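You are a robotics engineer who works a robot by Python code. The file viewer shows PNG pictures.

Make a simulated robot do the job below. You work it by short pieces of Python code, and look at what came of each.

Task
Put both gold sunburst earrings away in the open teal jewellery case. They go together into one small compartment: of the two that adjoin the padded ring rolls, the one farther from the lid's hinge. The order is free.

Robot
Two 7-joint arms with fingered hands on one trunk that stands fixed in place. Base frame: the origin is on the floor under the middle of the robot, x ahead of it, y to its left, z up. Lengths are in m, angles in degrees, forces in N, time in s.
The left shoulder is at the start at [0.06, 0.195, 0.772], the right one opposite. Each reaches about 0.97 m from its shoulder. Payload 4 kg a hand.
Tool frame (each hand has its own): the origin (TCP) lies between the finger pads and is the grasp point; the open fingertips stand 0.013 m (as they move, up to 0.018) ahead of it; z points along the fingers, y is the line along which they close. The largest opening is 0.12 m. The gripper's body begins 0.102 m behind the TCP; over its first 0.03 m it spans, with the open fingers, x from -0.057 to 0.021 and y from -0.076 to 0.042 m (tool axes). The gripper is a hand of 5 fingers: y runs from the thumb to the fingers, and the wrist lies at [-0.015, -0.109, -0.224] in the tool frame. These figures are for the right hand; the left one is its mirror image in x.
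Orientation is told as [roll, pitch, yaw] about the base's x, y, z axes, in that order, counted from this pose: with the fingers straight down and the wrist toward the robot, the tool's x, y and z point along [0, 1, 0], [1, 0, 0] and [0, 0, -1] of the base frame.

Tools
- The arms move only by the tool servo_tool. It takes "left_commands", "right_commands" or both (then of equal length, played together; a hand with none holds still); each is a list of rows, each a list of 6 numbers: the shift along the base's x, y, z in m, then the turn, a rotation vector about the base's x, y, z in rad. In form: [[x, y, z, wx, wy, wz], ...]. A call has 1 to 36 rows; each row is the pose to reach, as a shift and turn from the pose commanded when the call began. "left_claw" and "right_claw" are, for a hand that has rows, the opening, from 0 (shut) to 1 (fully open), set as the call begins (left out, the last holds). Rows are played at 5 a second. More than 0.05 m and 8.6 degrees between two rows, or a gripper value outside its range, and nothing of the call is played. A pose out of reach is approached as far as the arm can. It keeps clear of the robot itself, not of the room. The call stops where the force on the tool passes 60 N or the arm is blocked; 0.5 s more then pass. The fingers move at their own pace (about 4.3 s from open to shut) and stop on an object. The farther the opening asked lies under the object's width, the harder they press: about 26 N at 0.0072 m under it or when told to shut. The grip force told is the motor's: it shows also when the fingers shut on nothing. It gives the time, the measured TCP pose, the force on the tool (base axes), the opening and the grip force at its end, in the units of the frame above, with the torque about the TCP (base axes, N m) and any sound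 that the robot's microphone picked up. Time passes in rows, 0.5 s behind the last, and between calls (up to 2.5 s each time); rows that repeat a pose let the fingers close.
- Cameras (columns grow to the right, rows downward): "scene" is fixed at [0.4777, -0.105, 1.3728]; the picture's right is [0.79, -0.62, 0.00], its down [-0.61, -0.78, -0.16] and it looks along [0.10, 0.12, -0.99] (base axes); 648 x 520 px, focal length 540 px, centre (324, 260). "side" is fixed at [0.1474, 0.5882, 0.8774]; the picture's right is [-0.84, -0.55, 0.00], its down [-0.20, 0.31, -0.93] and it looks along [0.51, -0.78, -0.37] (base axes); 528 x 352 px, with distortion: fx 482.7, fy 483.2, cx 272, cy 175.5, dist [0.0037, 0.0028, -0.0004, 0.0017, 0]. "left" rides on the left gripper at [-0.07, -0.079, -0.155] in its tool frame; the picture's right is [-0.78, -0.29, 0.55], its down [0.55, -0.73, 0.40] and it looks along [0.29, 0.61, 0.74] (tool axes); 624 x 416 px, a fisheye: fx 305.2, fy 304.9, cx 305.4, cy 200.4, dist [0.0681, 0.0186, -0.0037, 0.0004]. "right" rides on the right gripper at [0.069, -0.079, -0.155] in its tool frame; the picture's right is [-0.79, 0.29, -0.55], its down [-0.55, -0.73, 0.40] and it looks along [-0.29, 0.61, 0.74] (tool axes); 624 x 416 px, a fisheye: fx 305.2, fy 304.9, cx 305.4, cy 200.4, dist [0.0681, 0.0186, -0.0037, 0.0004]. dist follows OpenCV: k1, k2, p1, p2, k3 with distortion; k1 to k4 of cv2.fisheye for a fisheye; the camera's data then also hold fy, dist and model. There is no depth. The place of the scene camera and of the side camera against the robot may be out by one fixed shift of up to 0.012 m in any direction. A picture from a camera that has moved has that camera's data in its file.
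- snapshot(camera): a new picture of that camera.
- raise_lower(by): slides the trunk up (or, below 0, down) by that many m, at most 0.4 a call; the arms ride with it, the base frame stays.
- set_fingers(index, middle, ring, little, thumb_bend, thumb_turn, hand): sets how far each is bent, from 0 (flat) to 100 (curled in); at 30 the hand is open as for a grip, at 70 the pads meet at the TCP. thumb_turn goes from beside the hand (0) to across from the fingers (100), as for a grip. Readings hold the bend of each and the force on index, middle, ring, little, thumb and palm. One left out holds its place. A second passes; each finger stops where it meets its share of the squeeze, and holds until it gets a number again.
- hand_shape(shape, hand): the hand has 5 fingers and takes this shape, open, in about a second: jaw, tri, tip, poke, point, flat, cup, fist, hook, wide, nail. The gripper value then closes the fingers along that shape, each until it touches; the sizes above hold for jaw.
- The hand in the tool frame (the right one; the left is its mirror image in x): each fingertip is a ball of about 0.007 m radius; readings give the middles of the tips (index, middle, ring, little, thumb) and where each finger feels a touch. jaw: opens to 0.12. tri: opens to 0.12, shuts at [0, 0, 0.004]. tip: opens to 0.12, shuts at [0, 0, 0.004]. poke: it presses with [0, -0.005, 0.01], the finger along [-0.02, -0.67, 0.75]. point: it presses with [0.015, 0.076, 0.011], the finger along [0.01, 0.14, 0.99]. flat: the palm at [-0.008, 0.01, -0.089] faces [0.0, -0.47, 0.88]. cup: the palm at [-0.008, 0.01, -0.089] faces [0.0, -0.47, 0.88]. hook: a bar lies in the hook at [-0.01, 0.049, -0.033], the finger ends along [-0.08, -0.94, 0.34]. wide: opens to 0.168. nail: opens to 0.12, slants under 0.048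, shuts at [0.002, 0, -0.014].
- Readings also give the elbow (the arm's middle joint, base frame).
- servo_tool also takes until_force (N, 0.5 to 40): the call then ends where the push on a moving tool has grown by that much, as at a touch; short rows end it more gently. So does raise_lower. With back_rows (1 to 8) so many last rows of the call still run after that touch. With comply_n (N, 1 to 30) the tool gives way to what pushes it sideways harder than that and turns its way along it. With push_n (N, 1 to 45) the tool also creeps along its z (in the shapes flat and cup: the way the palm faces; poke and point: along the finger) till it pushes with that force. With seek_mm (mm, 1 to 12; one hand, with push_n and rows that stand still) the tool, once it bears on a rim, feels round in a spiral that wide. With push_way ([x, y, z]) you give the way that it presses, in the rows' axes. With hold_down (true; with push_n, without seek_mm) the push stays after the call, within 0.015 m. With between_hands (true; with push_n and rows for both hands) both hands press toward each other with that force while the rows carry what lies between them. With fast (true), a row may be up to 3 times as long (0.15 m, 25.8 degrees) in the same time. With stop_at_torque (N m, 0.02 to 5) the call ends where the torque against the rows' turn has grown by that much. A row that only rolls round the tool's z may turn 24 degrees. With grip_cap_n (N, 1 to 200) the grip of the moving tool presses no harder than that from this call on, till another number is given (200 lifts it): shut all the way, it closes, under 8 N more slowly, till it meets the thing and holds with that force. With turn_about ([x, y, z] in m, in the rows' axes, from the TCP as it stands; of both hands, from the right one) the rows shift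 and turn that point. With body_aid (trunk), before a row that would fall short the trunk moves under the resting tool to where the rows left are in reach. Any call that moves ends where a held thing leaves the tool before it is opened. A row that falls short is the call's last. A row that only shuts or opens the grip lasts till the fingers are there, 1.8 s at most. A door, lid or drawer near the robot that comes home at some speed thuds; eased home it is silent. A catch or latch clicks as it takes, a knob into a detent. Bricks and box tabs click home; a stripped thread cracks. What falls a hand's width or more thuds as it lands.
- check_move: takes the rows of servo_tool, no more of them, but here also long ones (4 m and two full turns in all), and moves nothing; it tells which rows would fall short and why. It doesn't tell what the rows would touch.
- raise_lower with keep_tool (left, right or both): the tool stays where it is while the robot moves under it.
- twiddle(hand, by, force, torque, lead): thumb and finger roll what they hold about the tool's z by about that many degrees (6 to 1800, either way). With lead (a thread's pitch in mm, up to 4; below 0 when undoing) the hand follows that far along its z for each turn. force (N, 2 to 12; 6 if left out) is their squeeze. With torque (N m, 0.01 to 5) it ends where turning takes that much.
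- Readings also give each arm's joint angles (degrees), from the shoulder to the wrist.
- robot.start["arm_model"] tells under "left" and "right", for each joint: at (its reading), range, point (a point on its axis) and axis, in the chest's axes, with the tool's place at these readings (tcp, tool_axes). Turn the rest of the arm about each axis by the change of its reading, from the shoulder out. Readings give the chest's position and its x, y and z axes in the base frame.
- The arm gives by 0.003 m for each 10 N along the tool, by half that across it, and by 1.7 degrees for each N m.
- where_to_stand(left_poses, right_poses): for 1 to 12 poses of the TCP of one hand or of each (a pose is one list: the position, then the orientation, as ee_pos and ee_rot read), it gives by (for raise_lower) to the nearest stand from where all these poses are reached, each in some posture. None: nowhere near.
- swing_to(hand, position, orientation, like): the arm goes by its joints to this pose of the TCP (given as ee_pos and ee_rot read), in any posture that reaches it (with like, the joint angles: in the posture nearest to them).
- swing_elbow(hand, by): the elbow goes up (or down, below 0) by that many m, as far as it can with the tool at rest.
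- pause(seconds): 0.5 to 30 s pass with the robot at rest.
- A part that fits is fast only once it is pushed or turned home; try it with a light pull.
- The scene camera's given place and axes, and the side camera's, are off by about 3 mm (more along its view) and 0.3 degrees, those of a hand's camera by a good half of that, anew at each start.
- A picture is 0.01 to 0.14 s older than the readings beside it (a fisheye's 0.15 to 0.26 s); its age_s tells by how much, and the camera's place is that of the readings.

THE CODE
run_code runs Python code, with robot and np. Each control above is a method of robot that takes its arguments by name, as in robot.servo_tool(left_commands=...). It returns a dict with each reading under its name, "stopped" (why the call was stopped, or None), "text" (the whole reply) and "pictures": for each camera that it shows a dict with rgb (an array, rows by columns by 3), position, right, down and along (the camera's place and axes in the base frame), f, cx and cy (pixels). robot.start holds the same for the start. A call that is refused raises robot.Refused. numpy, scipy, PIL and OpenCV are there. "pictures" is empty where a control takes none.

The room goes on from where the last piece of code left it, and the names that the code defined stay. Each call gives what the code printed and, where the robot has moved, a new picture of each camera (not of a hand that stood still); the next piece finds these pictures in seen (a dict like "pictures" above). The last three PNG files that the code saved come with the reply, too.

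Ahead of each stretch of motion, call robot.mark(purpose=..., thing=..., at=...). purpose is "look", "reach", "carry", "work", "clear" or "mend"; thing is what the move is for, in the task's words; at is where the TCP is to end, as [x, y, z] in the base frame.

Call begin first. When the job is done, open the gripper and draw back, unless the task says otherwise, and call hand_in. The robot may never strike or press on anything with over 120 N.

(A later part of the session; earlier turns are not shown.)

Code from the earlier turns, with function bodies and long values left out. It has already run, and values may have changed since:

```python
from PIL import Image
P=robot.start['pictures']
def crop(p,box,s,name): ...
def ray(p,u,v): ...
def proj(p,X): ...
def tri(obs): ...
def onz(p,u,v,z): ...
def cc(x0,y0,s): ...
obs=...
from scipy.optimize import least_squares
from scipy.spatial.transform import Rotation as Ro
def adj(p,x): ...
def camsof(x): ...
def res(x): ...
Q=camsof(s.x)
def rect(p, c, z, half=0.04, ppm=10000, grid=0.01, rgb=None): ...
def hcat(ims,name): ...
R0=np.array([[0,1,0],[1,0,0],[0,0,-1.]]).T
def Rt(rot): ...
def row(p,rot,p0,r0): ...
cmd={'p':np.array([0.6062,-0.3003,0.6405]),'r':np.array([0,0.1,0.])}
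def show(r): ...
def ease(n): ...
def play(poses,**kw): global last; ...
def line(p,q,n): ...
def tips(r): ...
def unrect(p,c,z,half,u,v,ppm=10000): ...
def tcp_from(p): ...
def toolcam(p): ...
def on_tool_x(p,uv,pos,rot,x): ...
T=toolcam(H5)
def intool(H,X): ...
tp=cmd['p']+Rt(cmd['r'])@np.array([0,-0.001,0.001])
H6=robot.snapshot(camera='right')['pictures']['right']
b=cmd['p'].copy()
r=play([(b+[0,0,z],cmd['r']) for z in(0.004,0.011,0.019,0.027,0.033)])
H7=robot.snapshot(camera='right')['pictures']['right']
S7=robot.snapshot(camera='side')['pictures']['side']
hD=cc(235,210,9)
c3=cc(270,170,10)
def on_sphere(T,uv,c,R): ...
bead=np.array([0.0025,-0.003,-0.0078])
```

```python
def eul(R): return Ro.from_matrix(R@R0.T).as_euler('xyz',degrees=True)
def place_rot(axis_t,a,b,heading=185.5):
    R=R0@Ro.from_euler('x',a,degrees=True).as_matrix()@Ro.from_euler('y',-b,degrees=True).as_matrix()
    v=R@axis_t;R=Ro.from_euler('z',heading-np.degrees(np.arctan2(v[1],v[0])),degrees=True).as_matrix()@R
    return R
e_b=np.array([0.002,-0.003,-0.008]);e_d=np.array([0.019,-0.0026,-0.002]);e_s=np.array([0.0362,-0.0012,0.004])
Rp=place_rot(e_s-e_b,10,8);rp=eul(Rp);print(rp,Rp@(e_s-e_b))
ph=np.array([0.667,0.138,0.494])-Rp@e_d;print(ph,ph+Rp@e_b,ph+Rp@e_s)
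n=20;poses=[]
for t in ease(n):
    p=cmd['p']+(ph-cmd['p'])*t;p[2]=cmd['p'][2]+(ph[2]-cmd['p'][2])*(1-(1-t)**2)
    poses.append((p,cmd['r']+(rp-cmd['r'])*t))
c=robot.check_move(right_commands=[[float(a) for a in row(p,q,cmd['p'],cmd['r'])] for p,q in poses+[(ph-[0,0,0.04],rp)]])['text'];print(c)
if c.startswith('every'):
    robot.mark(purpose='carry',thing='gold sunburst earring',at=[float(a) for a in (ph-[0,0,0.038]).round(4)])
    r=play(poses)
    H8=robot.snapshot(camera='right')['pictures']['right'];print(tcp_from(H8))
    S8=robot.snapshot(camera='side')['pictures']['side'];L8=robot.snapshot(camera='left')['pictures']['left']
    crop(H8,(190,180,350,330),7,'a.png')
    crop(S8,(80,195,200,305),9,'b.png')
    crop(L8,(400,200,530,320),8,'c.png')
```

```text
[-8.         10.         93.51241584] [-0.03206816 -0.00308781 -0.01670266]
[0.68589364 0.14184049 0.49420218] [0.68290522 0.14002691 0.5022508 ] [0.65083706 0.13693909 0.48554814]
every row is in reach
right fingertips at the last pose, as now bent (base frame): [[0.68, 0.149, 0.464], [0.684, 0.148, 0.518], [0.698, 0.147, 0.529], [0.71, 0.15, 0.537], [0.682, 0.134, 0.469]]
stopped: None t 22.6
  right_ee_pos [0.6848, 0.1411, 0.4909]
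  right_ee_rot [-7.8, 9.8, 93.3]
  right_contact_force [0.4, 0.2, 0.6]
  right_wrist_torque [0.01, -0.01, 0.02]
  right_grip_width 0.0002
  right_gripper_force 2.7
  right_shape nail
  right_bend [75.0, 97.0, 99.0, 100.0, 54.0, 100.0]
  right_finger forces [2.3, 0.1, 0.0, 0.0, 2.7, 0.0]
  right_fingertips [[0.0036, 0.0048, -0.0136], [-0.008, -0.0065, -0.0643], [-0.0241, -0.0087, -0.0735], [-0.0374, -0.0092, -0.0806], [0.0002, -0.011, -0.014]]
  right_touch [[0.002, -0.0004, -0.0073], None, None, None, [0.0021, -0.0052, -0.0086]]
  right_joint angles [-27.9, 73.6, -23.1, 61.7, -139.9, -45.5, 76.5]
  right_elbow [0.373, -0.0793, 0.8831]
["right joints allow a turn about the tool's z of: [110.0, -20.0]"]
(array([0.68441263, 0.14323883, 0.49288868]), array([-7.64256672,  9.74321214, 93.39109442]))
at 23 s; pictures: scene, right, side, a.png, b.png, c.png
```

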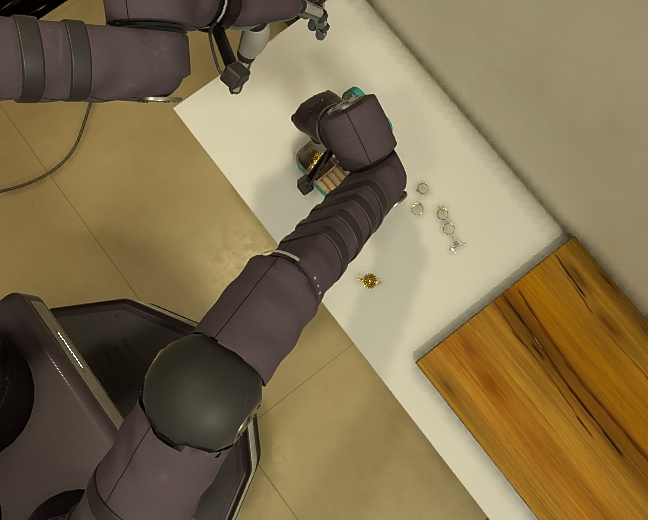

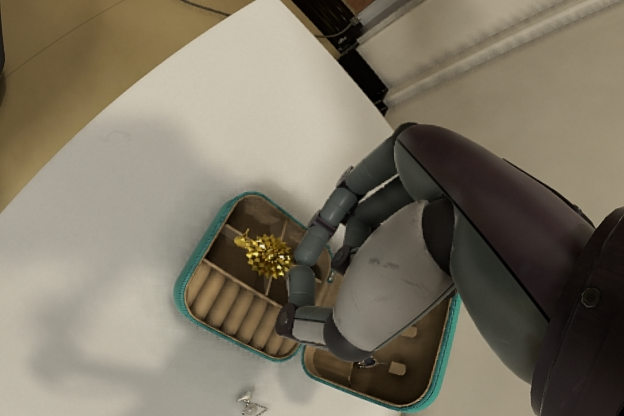

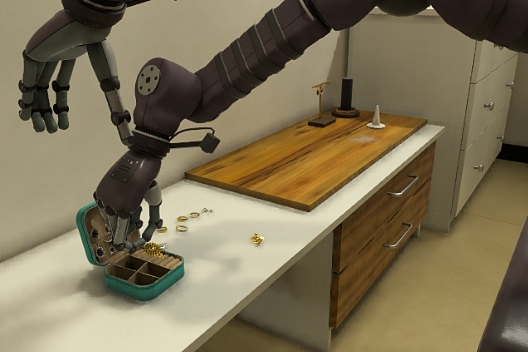

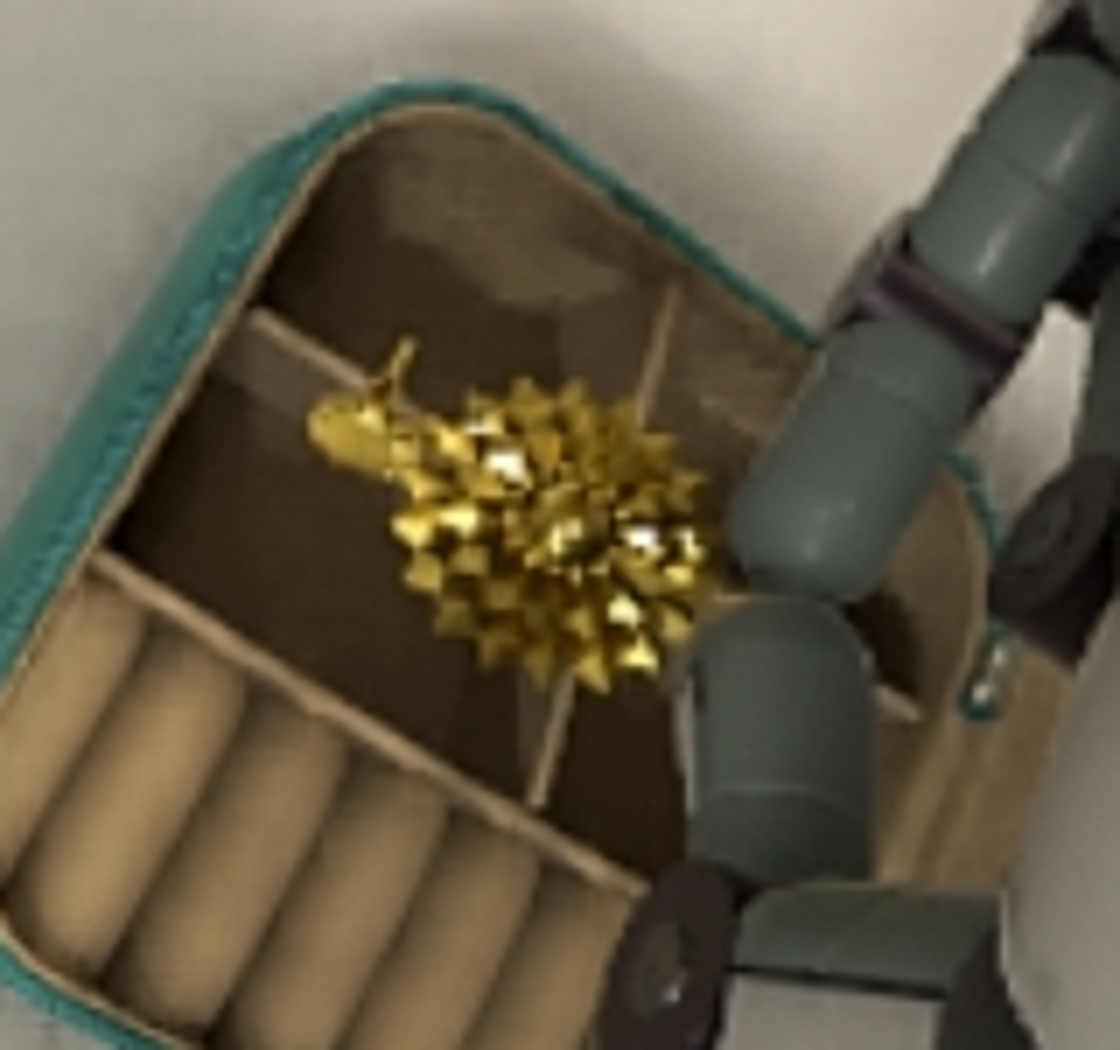

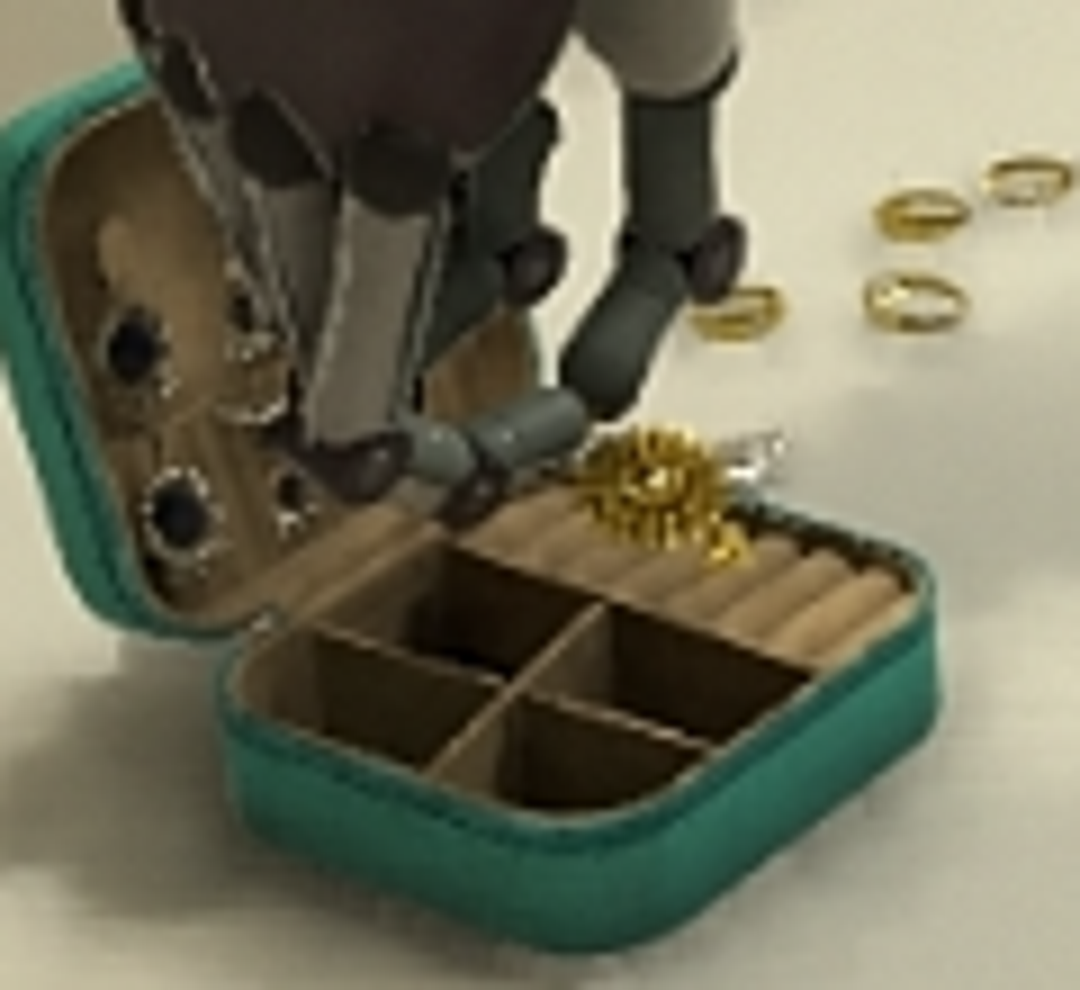

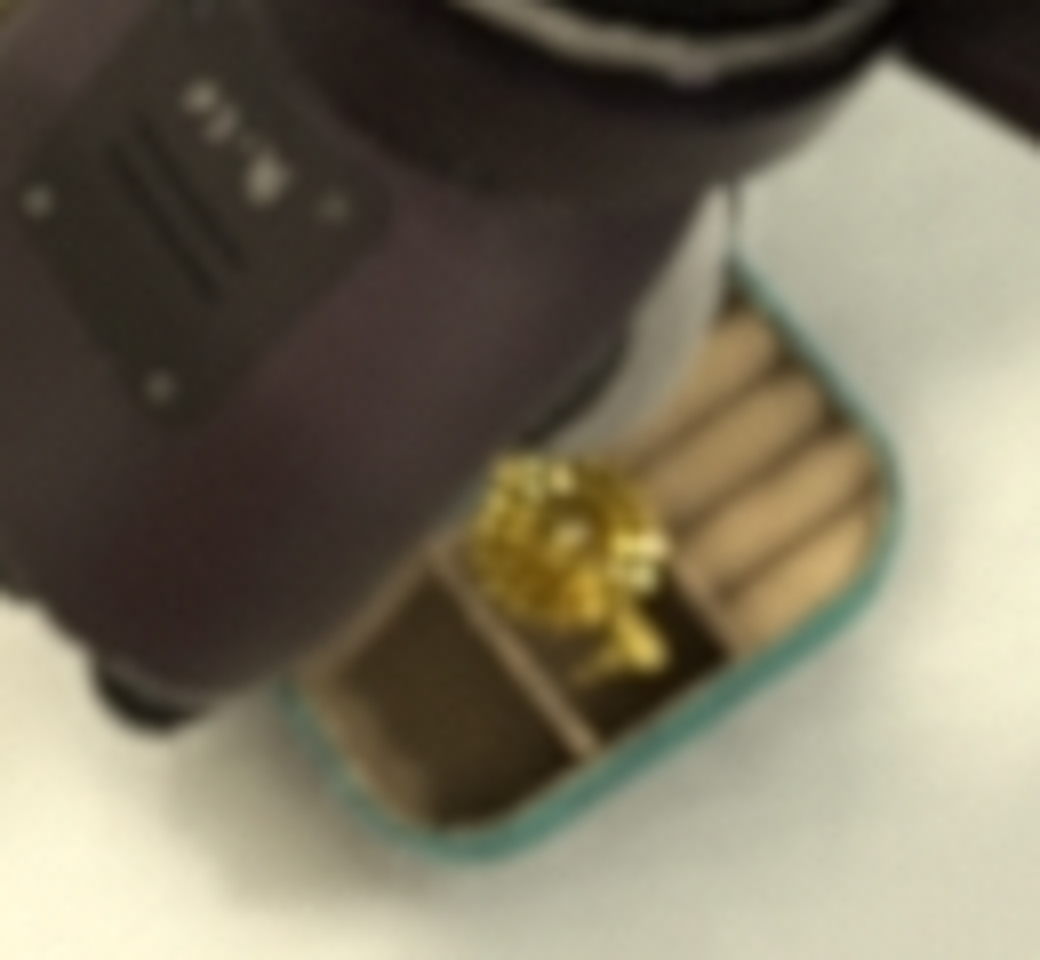

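```python
def bundle(C,ob,sig):
    nm=list(ob);cs=list(C);X0=np.array([tri([(C[c],*uv) for c,uv in ob[k].items()])[0] for k in nm]);m=6*len(cs)
    def cams(x): return {c:adj(C[c],x[6*i:6*i+6]) for i,c in enumerate(cs)}
    def f(x):
        D=cams(x);o=[]
        for i,c in enumerate(cs): o+=list(x[6*i:6*i+3]/sig[c])+list(x[6*i+3:6*i+6]/np.radians(.15))
        for k,X in zip(nm,x[m:].reshape(-1,3)):
            for c,uv in ob[k].items(): o+=list((proj(D[c],X)[0]-uv)/0.5)
        return np.array(o)
    s=least_squares(f,np.r_[np.zeros(m),X0.ravel()],x_scale=0.003);print('cost',s.cost);print(s.x[:m].reshape(-1,6)[:,:3].round(4))
    X=dict(zip(nm,s.x[m:].reshape(-1,3)))
    for k in X:print(k,X[k].round(4))
    return cams(s.x),X
h=cc(190,180,7);sd_=cc(80,195,9);l=cc(400,200,8)
base={k:{'scene':obs[k]['scene'],'left0':obs[k]['left'],'side':obs[k]['side']} for k in('cross','c_roll','f_roll','f_mid','c_left','h_roll')}
import copy
ob=copy.deepcopy(base)
ob['f_roll'].update(h=h(95,555),l=l(737,657));ob['f_mid'].update(h=h(250,315),l=l(592,757));ob['c_roll'].update(h=h(530,824));ob['c_left'].update(h=h(672,285));ob['cross'].update(l=l(436,550))
ob['disc']=dict(h=h(552,534),side=sd_(651,487),l=l(569,543))
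ob['stud']=dict(h=h(357,430),side=sd_(730,545),l=l(640,638))
ob['post']=dict(h=h(410,340),l=l(573,681))
C8,X8=bundle({'scene':Q['scene'],'left0':Q['left'],'side':Q['side'],'h':H8,'l':L8},ob,{'scene':.003,'left0':.002,'side':.003,'h':.0003,'l':.002})
print('tool',intool(H8,X8['disc']).round(4),intool(H8,X8['stud']).round(4))
zr=np.mean([X8[k][2] for k in('cross','c_roll','f_roll','f_mid')])
hcat([rect(C8['h'],(0.668,0.138),zr,0.035),rect(C8['h'],(0.668,0.138),X8['disc'][2],0.035)],'a.png')
hcat([rect(C8['l'],(0.668,0.138),zr,0.035),rect(C8['l'],(0.668,0.138),X8['disc'][2],0.035)],'b.png')
```

```text
cost 15.400405645961204
[[-0.0005  0.0008 -0.001 ]
 [-0.0007 -0.0004 -0.0007]
 [-0.0008 -0.0012  0.002 ]
 [ 0.     -0.     -0.    ]
 [-0.0004  0.0012  0.0015]]
cross [0.6843 0.155  0.4572]
c_roll [0.694  0.1256 0.4576]
f_roll [0.6427 0.1222 0.4572]
f_mid [0.6415 0.1494 0.4572]
c_left [0.6772 0.1817 0.4576]
h_roll [0.7343 0.1285 0.4578]
disc [0.6635 0.1376 0.4962]
stud [0.647  0.1363 0.4897]
post [0.6478 0.147  0.4853]
tool [ 0.0207 -0.0049 -0.0053] [ 0.0379 -0.0041 -0.0011]
at 23 s; pictures: a.png, b.png
```

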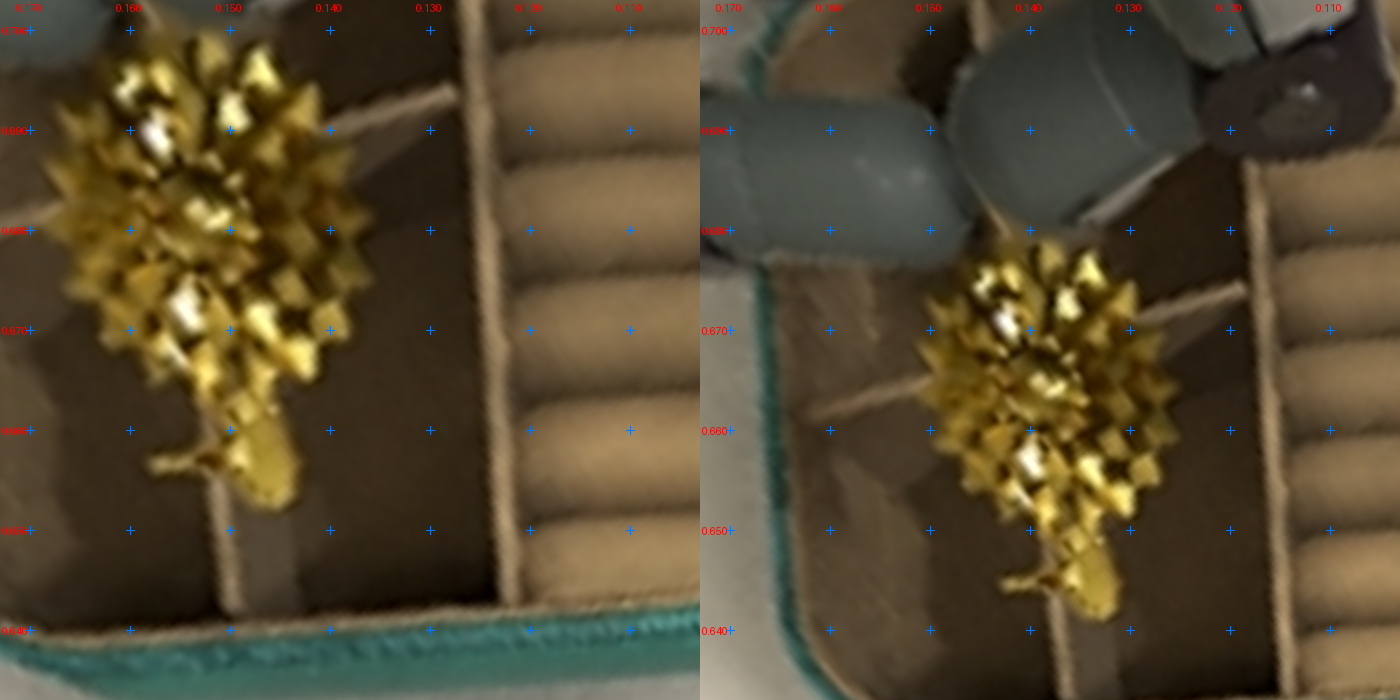

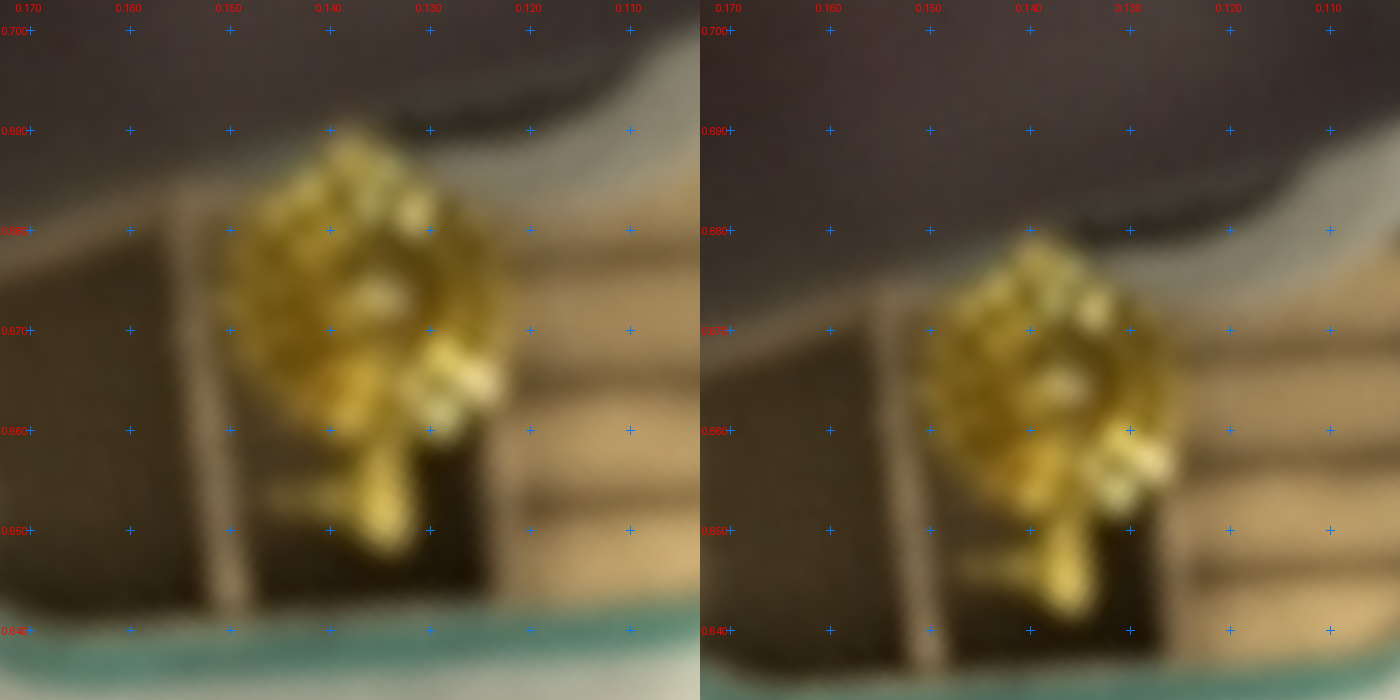

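```python
r=play(line(cmd['p']+[0.0022,0.0003,-0.036],cmd['r'],8),until_force=2.5)
def snaps(): return [robot.snapshot(camera=c)['pictures'][c] for c in('right','side','left')]
H9,S9,L9=snaps();print(tcp_from(H9))
crop(H9,(190,180,350,330),7,'a.png');crop(S9,(80,195,200,305),9,'b.png');crop(L9,(400,200,530,320),8,'c.png')
```

```text
stopped: None t 24.8
  right_ee_pos [0.6879, 0.1429, 0.4569]
  right_ee_rot [-7.8, 9.8, 93.3]
  right_contact_force [0.2, 0.4, 0.2]
  right_wrist_torque [-0.01, 0.0, 0.02]
  right_grip_width 0.0003
  right_gripper_force 3.5
  right_shape nail
  right_bend [75.0, 97.0, 99.0, 100.0, 54.0, 100.0]
  right_finger forces [2.3, 0.1, 0.1, 0.0, 2.5, 0.0]
  right_fingertips [[0.0036, 0.0048, -0.0136], [-0.008, -0.0065, -0.0643], [-0.0241, -0.0087, -0.0735], [-0.0374, -0.0092, -0.0806], [0.0002, -0.011, -0.014]]
  right_touch [[0.001, -0.0002, -0.0081], None, None, None, [0.0015, -0.0049, -0.0093]]
  right_joint angles [-25.8, 77.4, -21.5, 59.5, -140.0, -43.4, 75.4]
  right_elbow [0.3822, -0.0753, 0.8607]
["right joints allow a turn about the tool's z of: [160.0, -20.0]"]
(array([0.68792181, 0.14318993, 0.45779596]), array([-7.82759076,  9.71866907, 93.32845553]))
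at 25 s; pictures: scene, right, side, a.png, b.png, c.png
```

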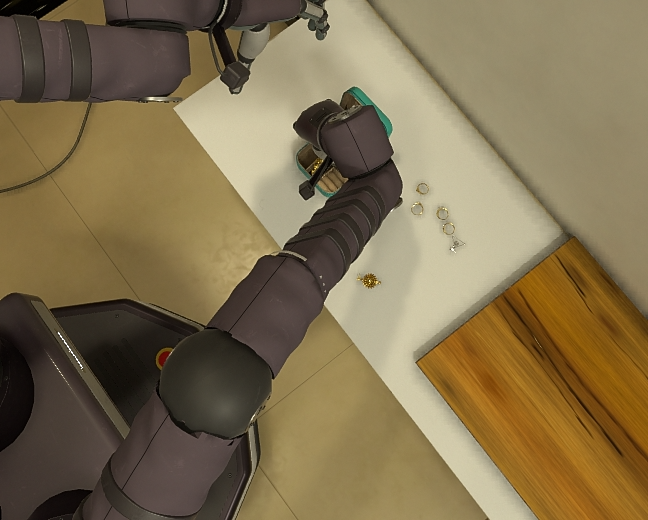

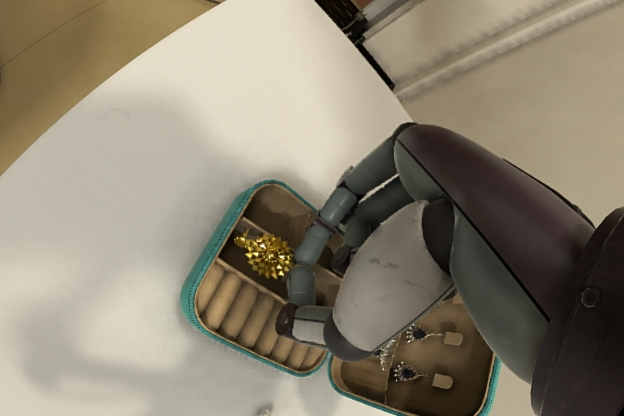

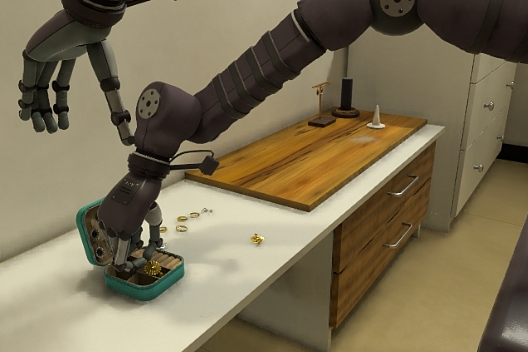

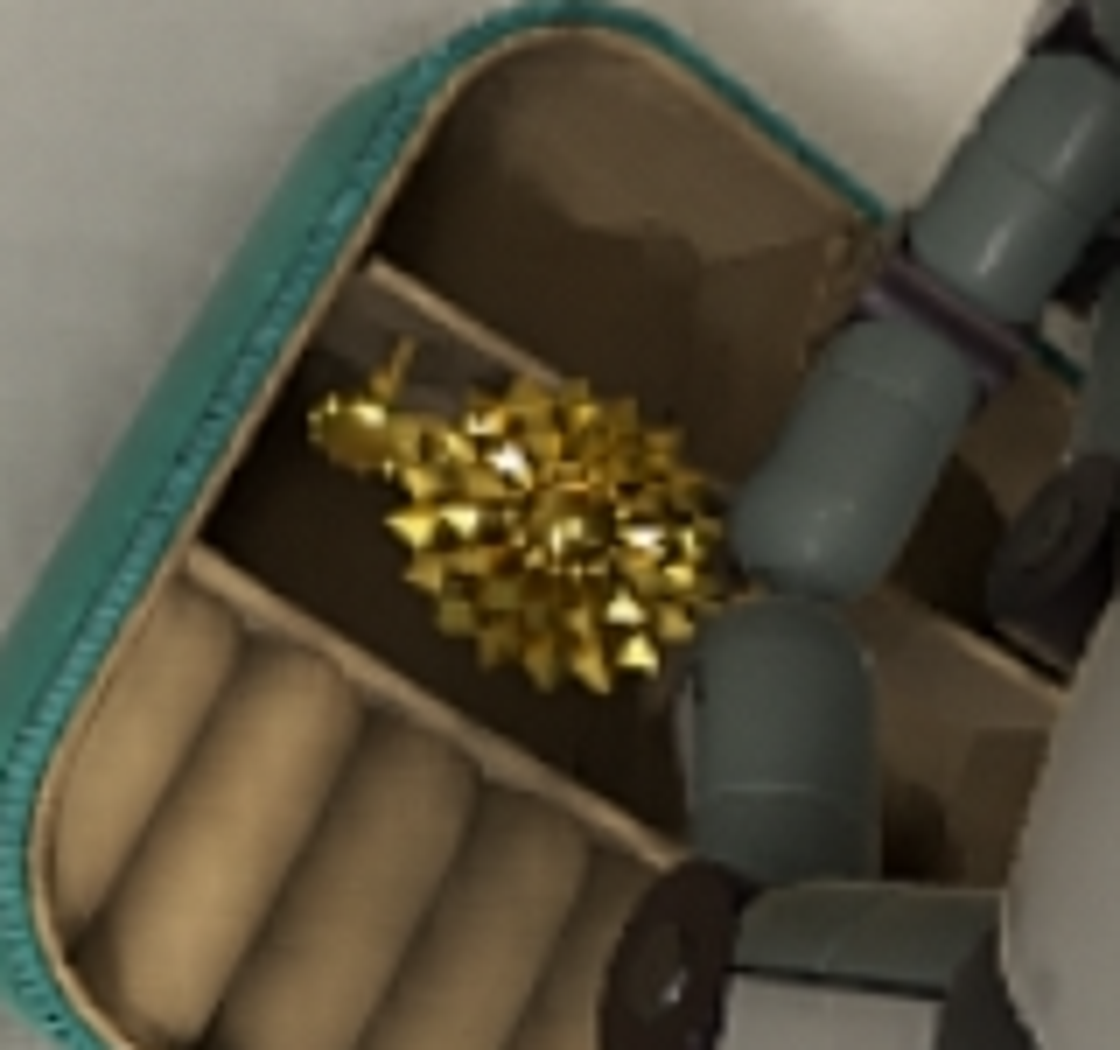

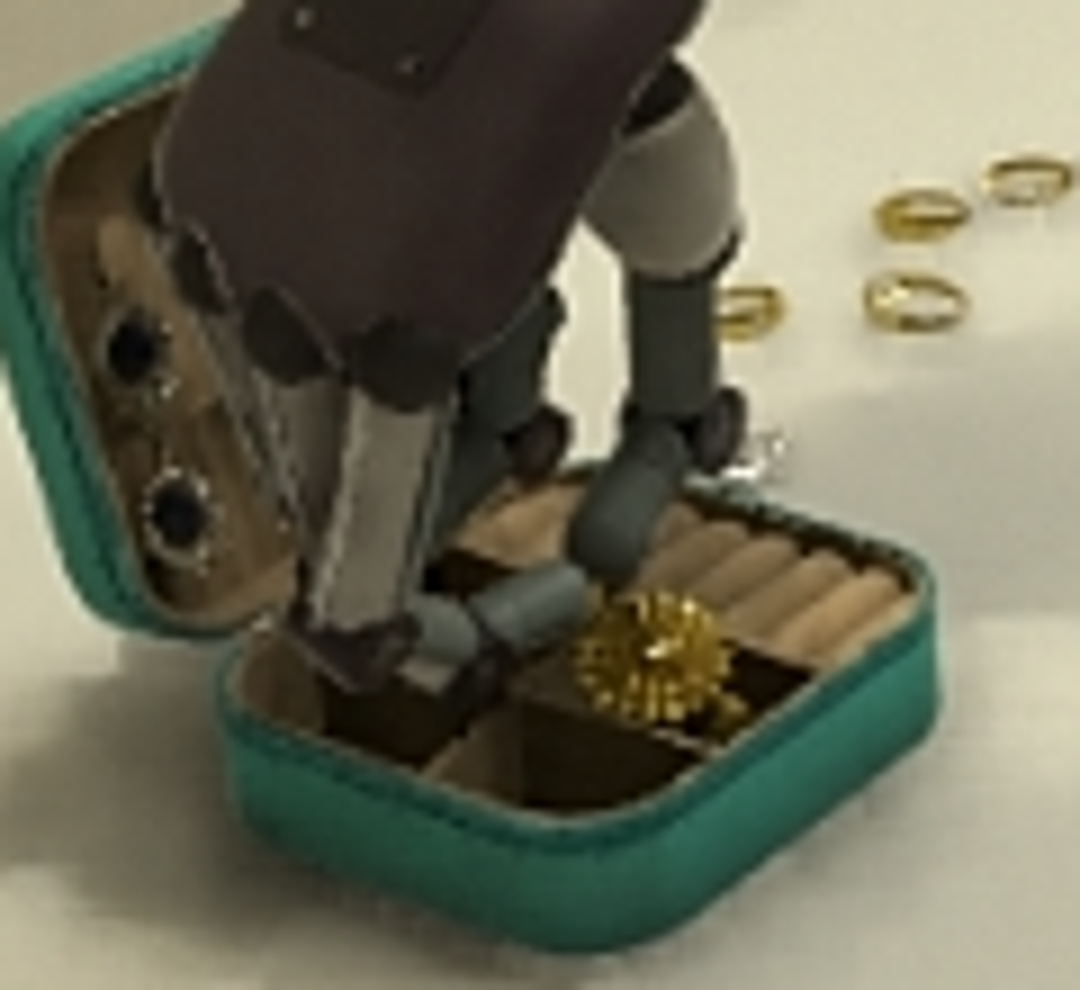

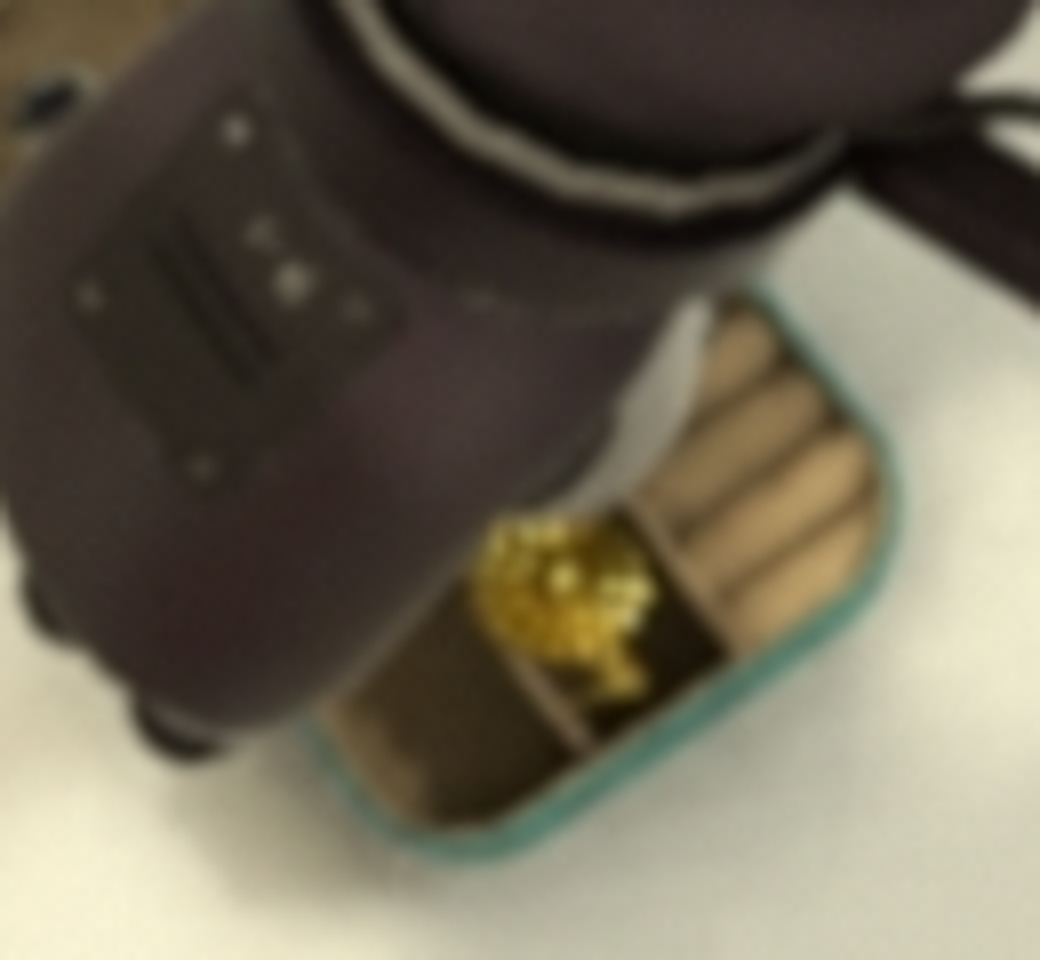

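```python
ob=copy.deepcopy(base)
ob['f_roll'].update(h=h(188,548),l=l(737,657));ob['f_mid'].update(h=h(368,268),l=l(592,757))
ob['disc']=dict(h=h(552,536),side=sd_(654,657),l=l(562,588))
ob['stud']=dict(h=h(357,430),side=sd_(729,712),l=l(622,680))
C9,X9=bundle({'scene':C8['scene'],'left0':C8['left0'],'side':C8['side'],'h':H9,'l':dict(C8['l'],rgb=L9['rgb'])},ob,{'scene':.0005,'left0':.0005,'side':.0005,'h':.002,'l':.0005})
hcat([rect(C9['l'],(0.668,0.138),0.459,0.035),rect(C9['h'],(0.668,0.138),0.4573,0.035)],'b.png')
```

```text
cost 6.411219345260348
[[ 0.      0.     -0.    ]
 [ 0.0001 -0.      0.    ]
 [-0.      0.     -0.    ]
 [-0.0009  0.0022  0.0002]
 [-0.     -0.0002  0.    ]]
cross [0.6857 0.1552 0.4564]
c_roll [0.6943 0.1256 0.4567]
f_roll [0.6428 0.1221 0.4568]
f_mid [0.6418 0.1492 0.4569]
c_left [0.6777 0.1816 0.4567]
h_roll [0.7349 0.1284 0.4571]
disc [0.6659 0.1396 0.4617]
stud [0.6494 0.1386 0.4553]
at 25 s; pictures: b.png
```

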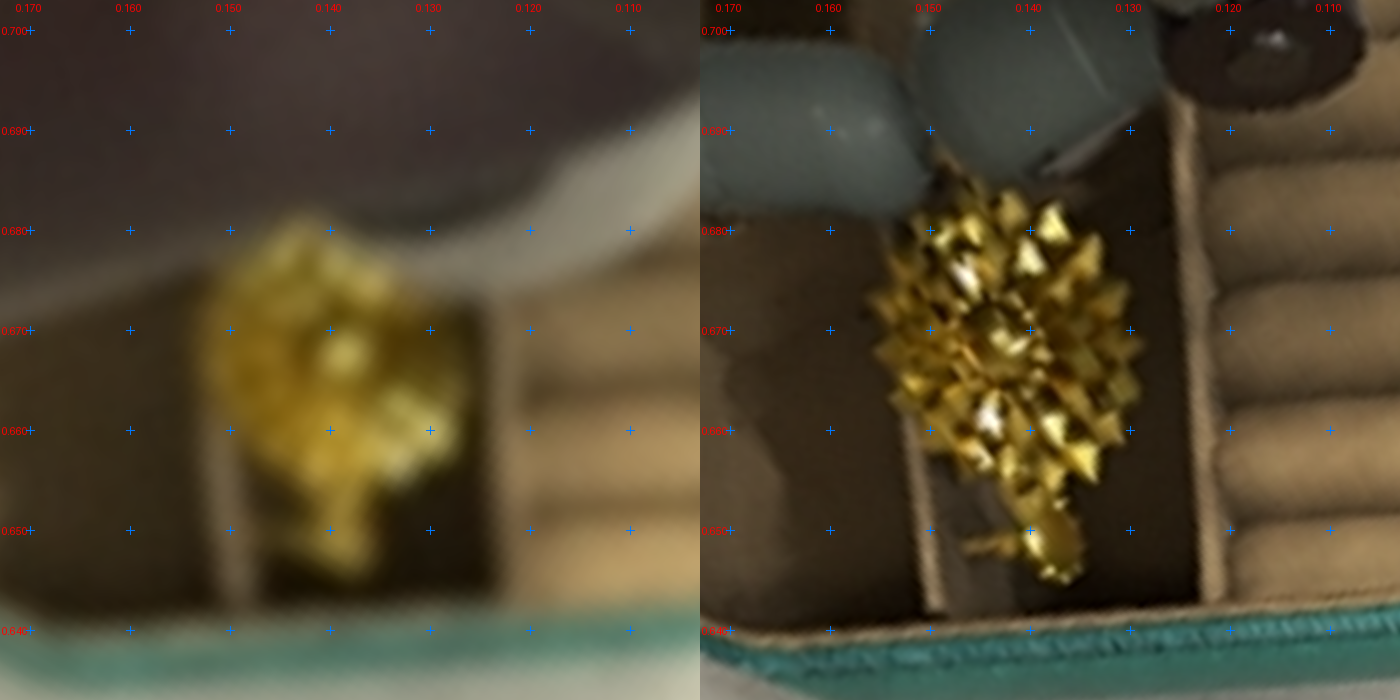

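```python
b=cmd['p'].copy()
r=play([(b+[0,-0.0016,-0.0007],cmd['r']),(b+[0,-0.0021,-0.003],cmd['r'])],until_force=2.5)
H9,S9,L9=snaps();print(tcp_from(H9))
crop(H9,(190,180,350,330),7,'a.png');crop(S9,(80,195,200,305),9,'b.png')
rect(dict(C9['l'],rgb=L9['rgb']),(0.668,0.138),0.458,0.035).save('c.png')
```

```text
stopped: None t 25.6
  right_ee_pos [0.6872, 0.1421, 0.4524]
  right_ee_rot [-7.8, 9.8, 93.3]
  right_contact_force [-0.4, -0.3, 0.3]
  right_wrist_torque [0.02, 0.02, 0.03]
  right_grip_width 0.0003
  right_gripper_force 2.4
  right_shape nail
  right_bend [75.0, 97.0, 99.0, 100.0, 54.0, 100.0]
  right_finger forces [2.3, 0.0, 0.0, 0.0, 2.7, 0.0]
  right_fingertips [[0.0036, 0.0048, -0.0136], [-0.008, -0.0065, -0.0643], [-0.0241, -0.0087, -0.0735], [-0.0374, -0.0092, -0.0806], [0.0002, -0.011, -0.014]]
  right_touch [[0.0022, -0.0001, -0.009], None, None, None, [0.0023, -0.0048, -0.0096]]
  right_joint angles [-25.6, 77.5, -21.4, 59.7, -139.8, -43.1, 75.0]
  right_elbow [0.3854, -0.0793, 0.8608]
["right joints allow a turn about the tool's z of: [160.0, -20.0]"]
(array([0.68722586, 0.14107741, 0.45462012]), array([-7.85621132,  9.7422064 , 93.21893168]))
at 26 s; pictures: scene, right, side, a.png, b.png, c.png
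```

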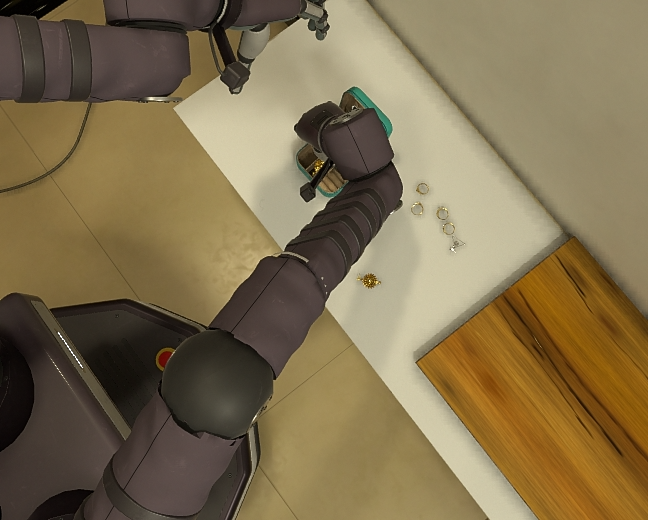

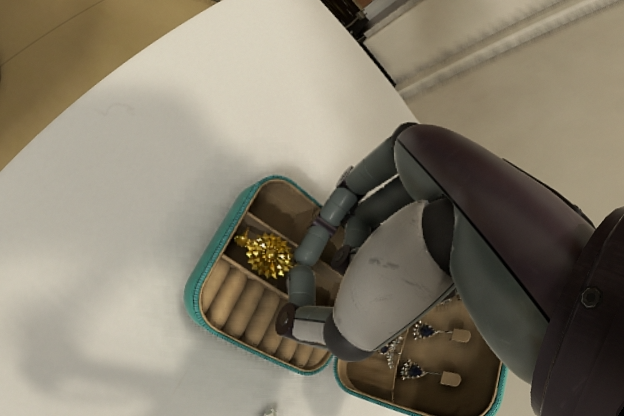

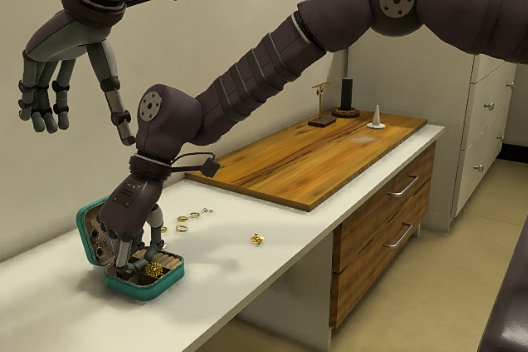

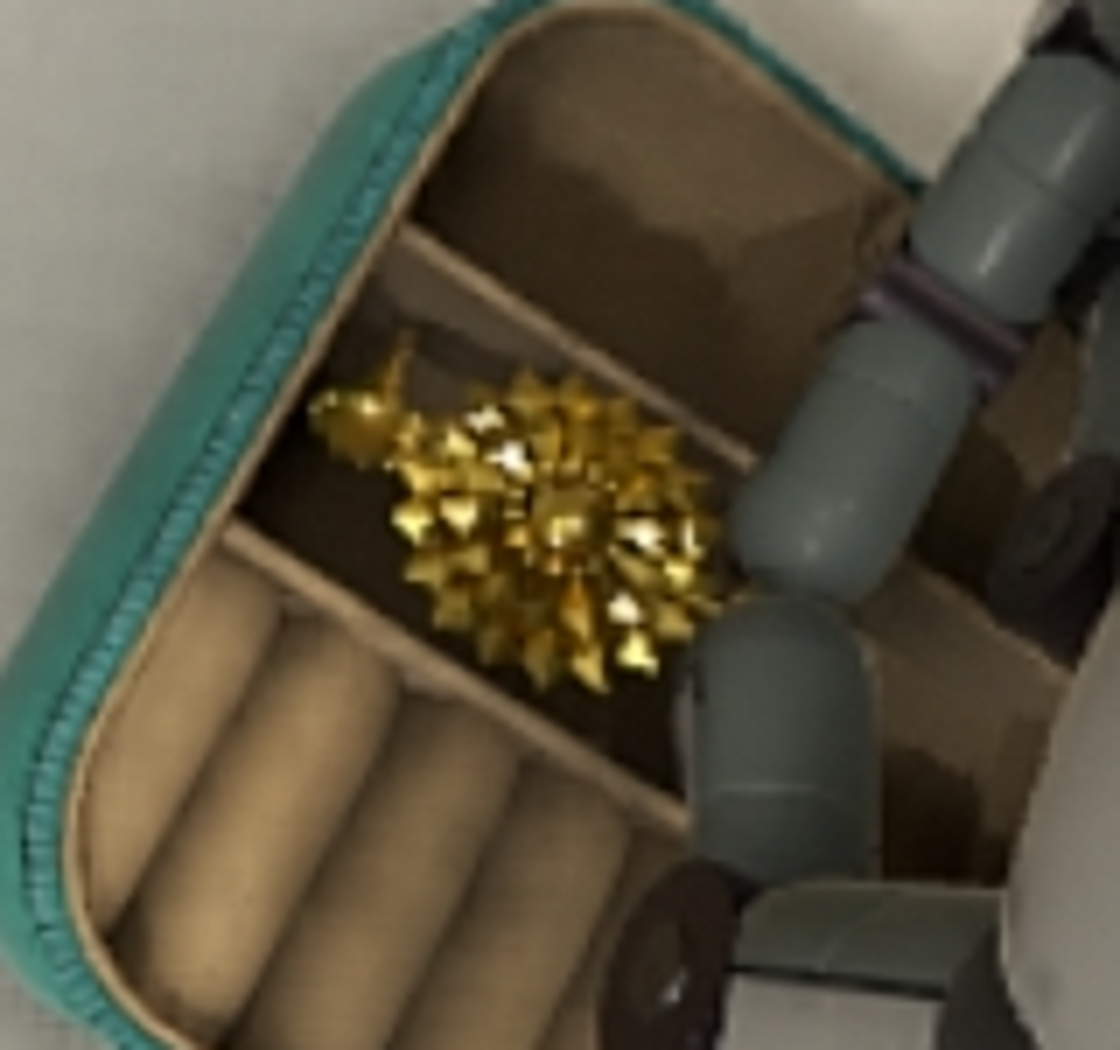

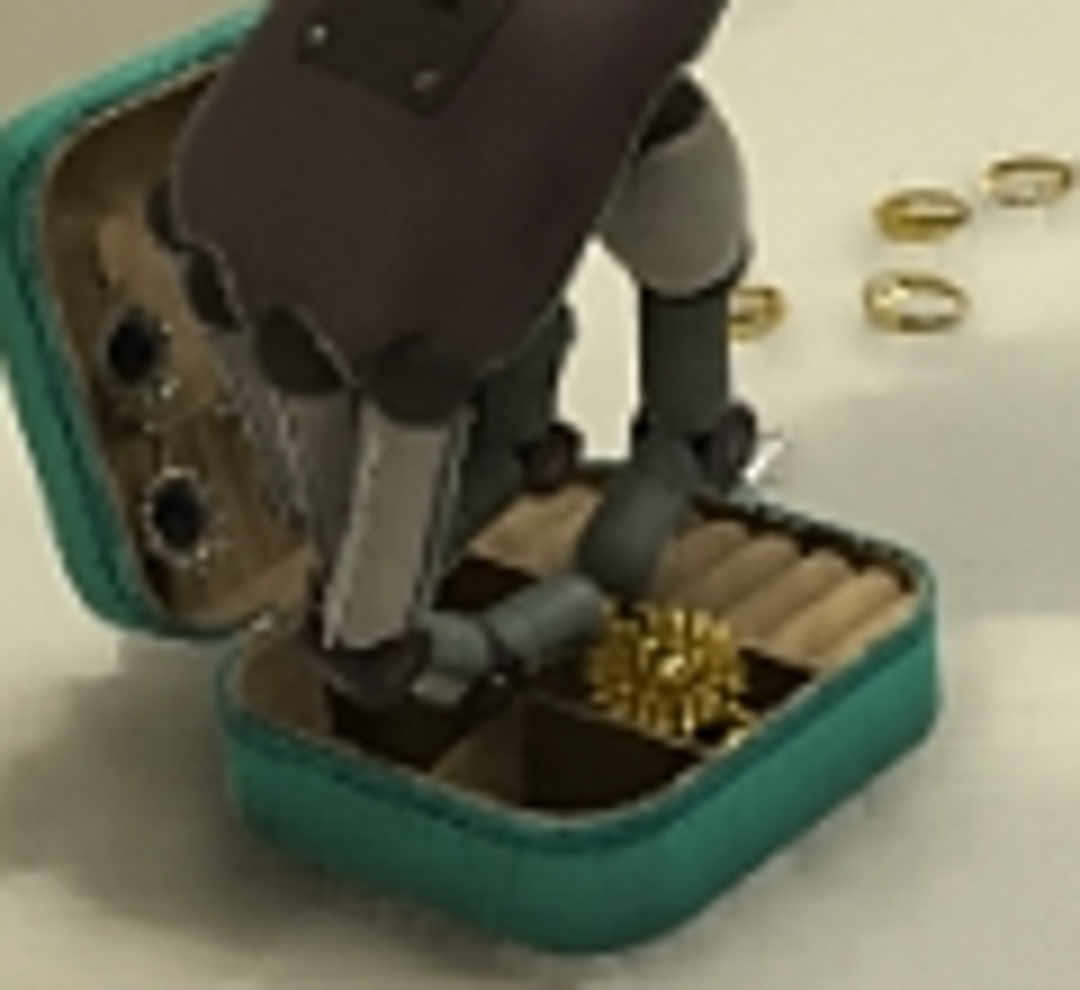

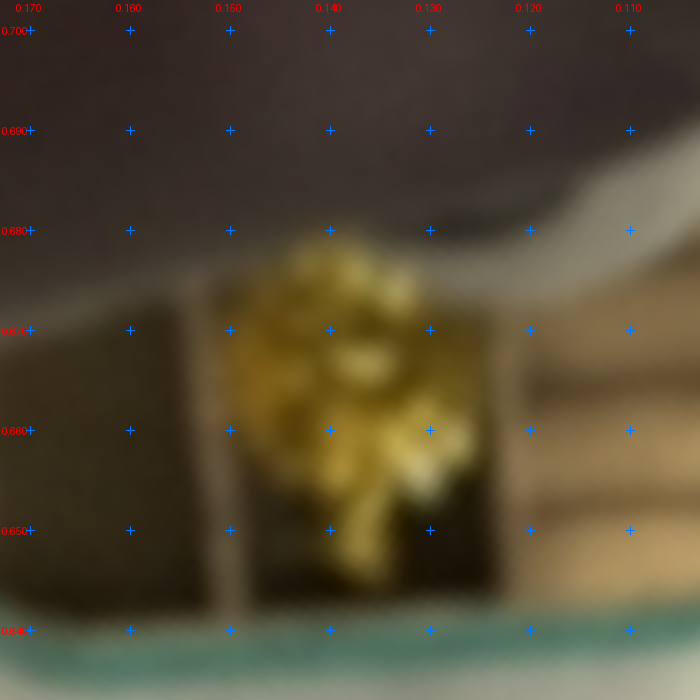

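```python
place1=cmd['p'].copy()
robot.mark(purpose='clear',thing='gold sunburst earring',at=[0.687,0.141,0.457])
b=cmd['p'].copy()
r=play([(b,cmd['r']),(b,cmd['r']),(b+[0,0,0.003],cmd['r'])],right_claw=0.016/0.12)
H10,S10,L10=snaps()
crop(H10,(190,180,350,330),7,'a.png');crop(S10,(80,195,200,305),9,'b.png');crop(L10,(400,200,530,320),8,'c.png')
```

```text
stopped: None t 27.5
  right_ee_pos [0.6876, 0.1404, 0.4562]
  right_ee_rot [-7.8, 9.8, 93.3]
  right_contact_force [0.0, 0.3, 0.6]
  right_wrist_torque [-0.03, 0.0, -0.01]
  right_grip_width 0.017
  right_gripper_force 0.0
  right_shape nail
  right_bend [72.0, 93.0, 95.0, 96.0, 53.0, 100.0]
  right_finger forces [0.0, 0.1, 0.0, 0.0, 0.0, 0.0]
  right_fingertips [[0.0005, 0.0158, -0.0132], [-0.0082, -0.0072, -0.0561], [-0.0236, -0.0101, -0.0666], [-0.0373, -0.0112, -0.0728], [0.0007, -0.0162, -0.0141]]
  right_joint angles [-25.7, 77.2, -21.5, 59.9, -139.9, -43.3, 75.0]
  right_elbow [0.3835, -0.0778, 0.8588]
["right joints allow a turn about the tool's z of: [160.0, -20.0]"]
at 28 s; pictures: scene, right, side, a.png, b.png, c.png
```

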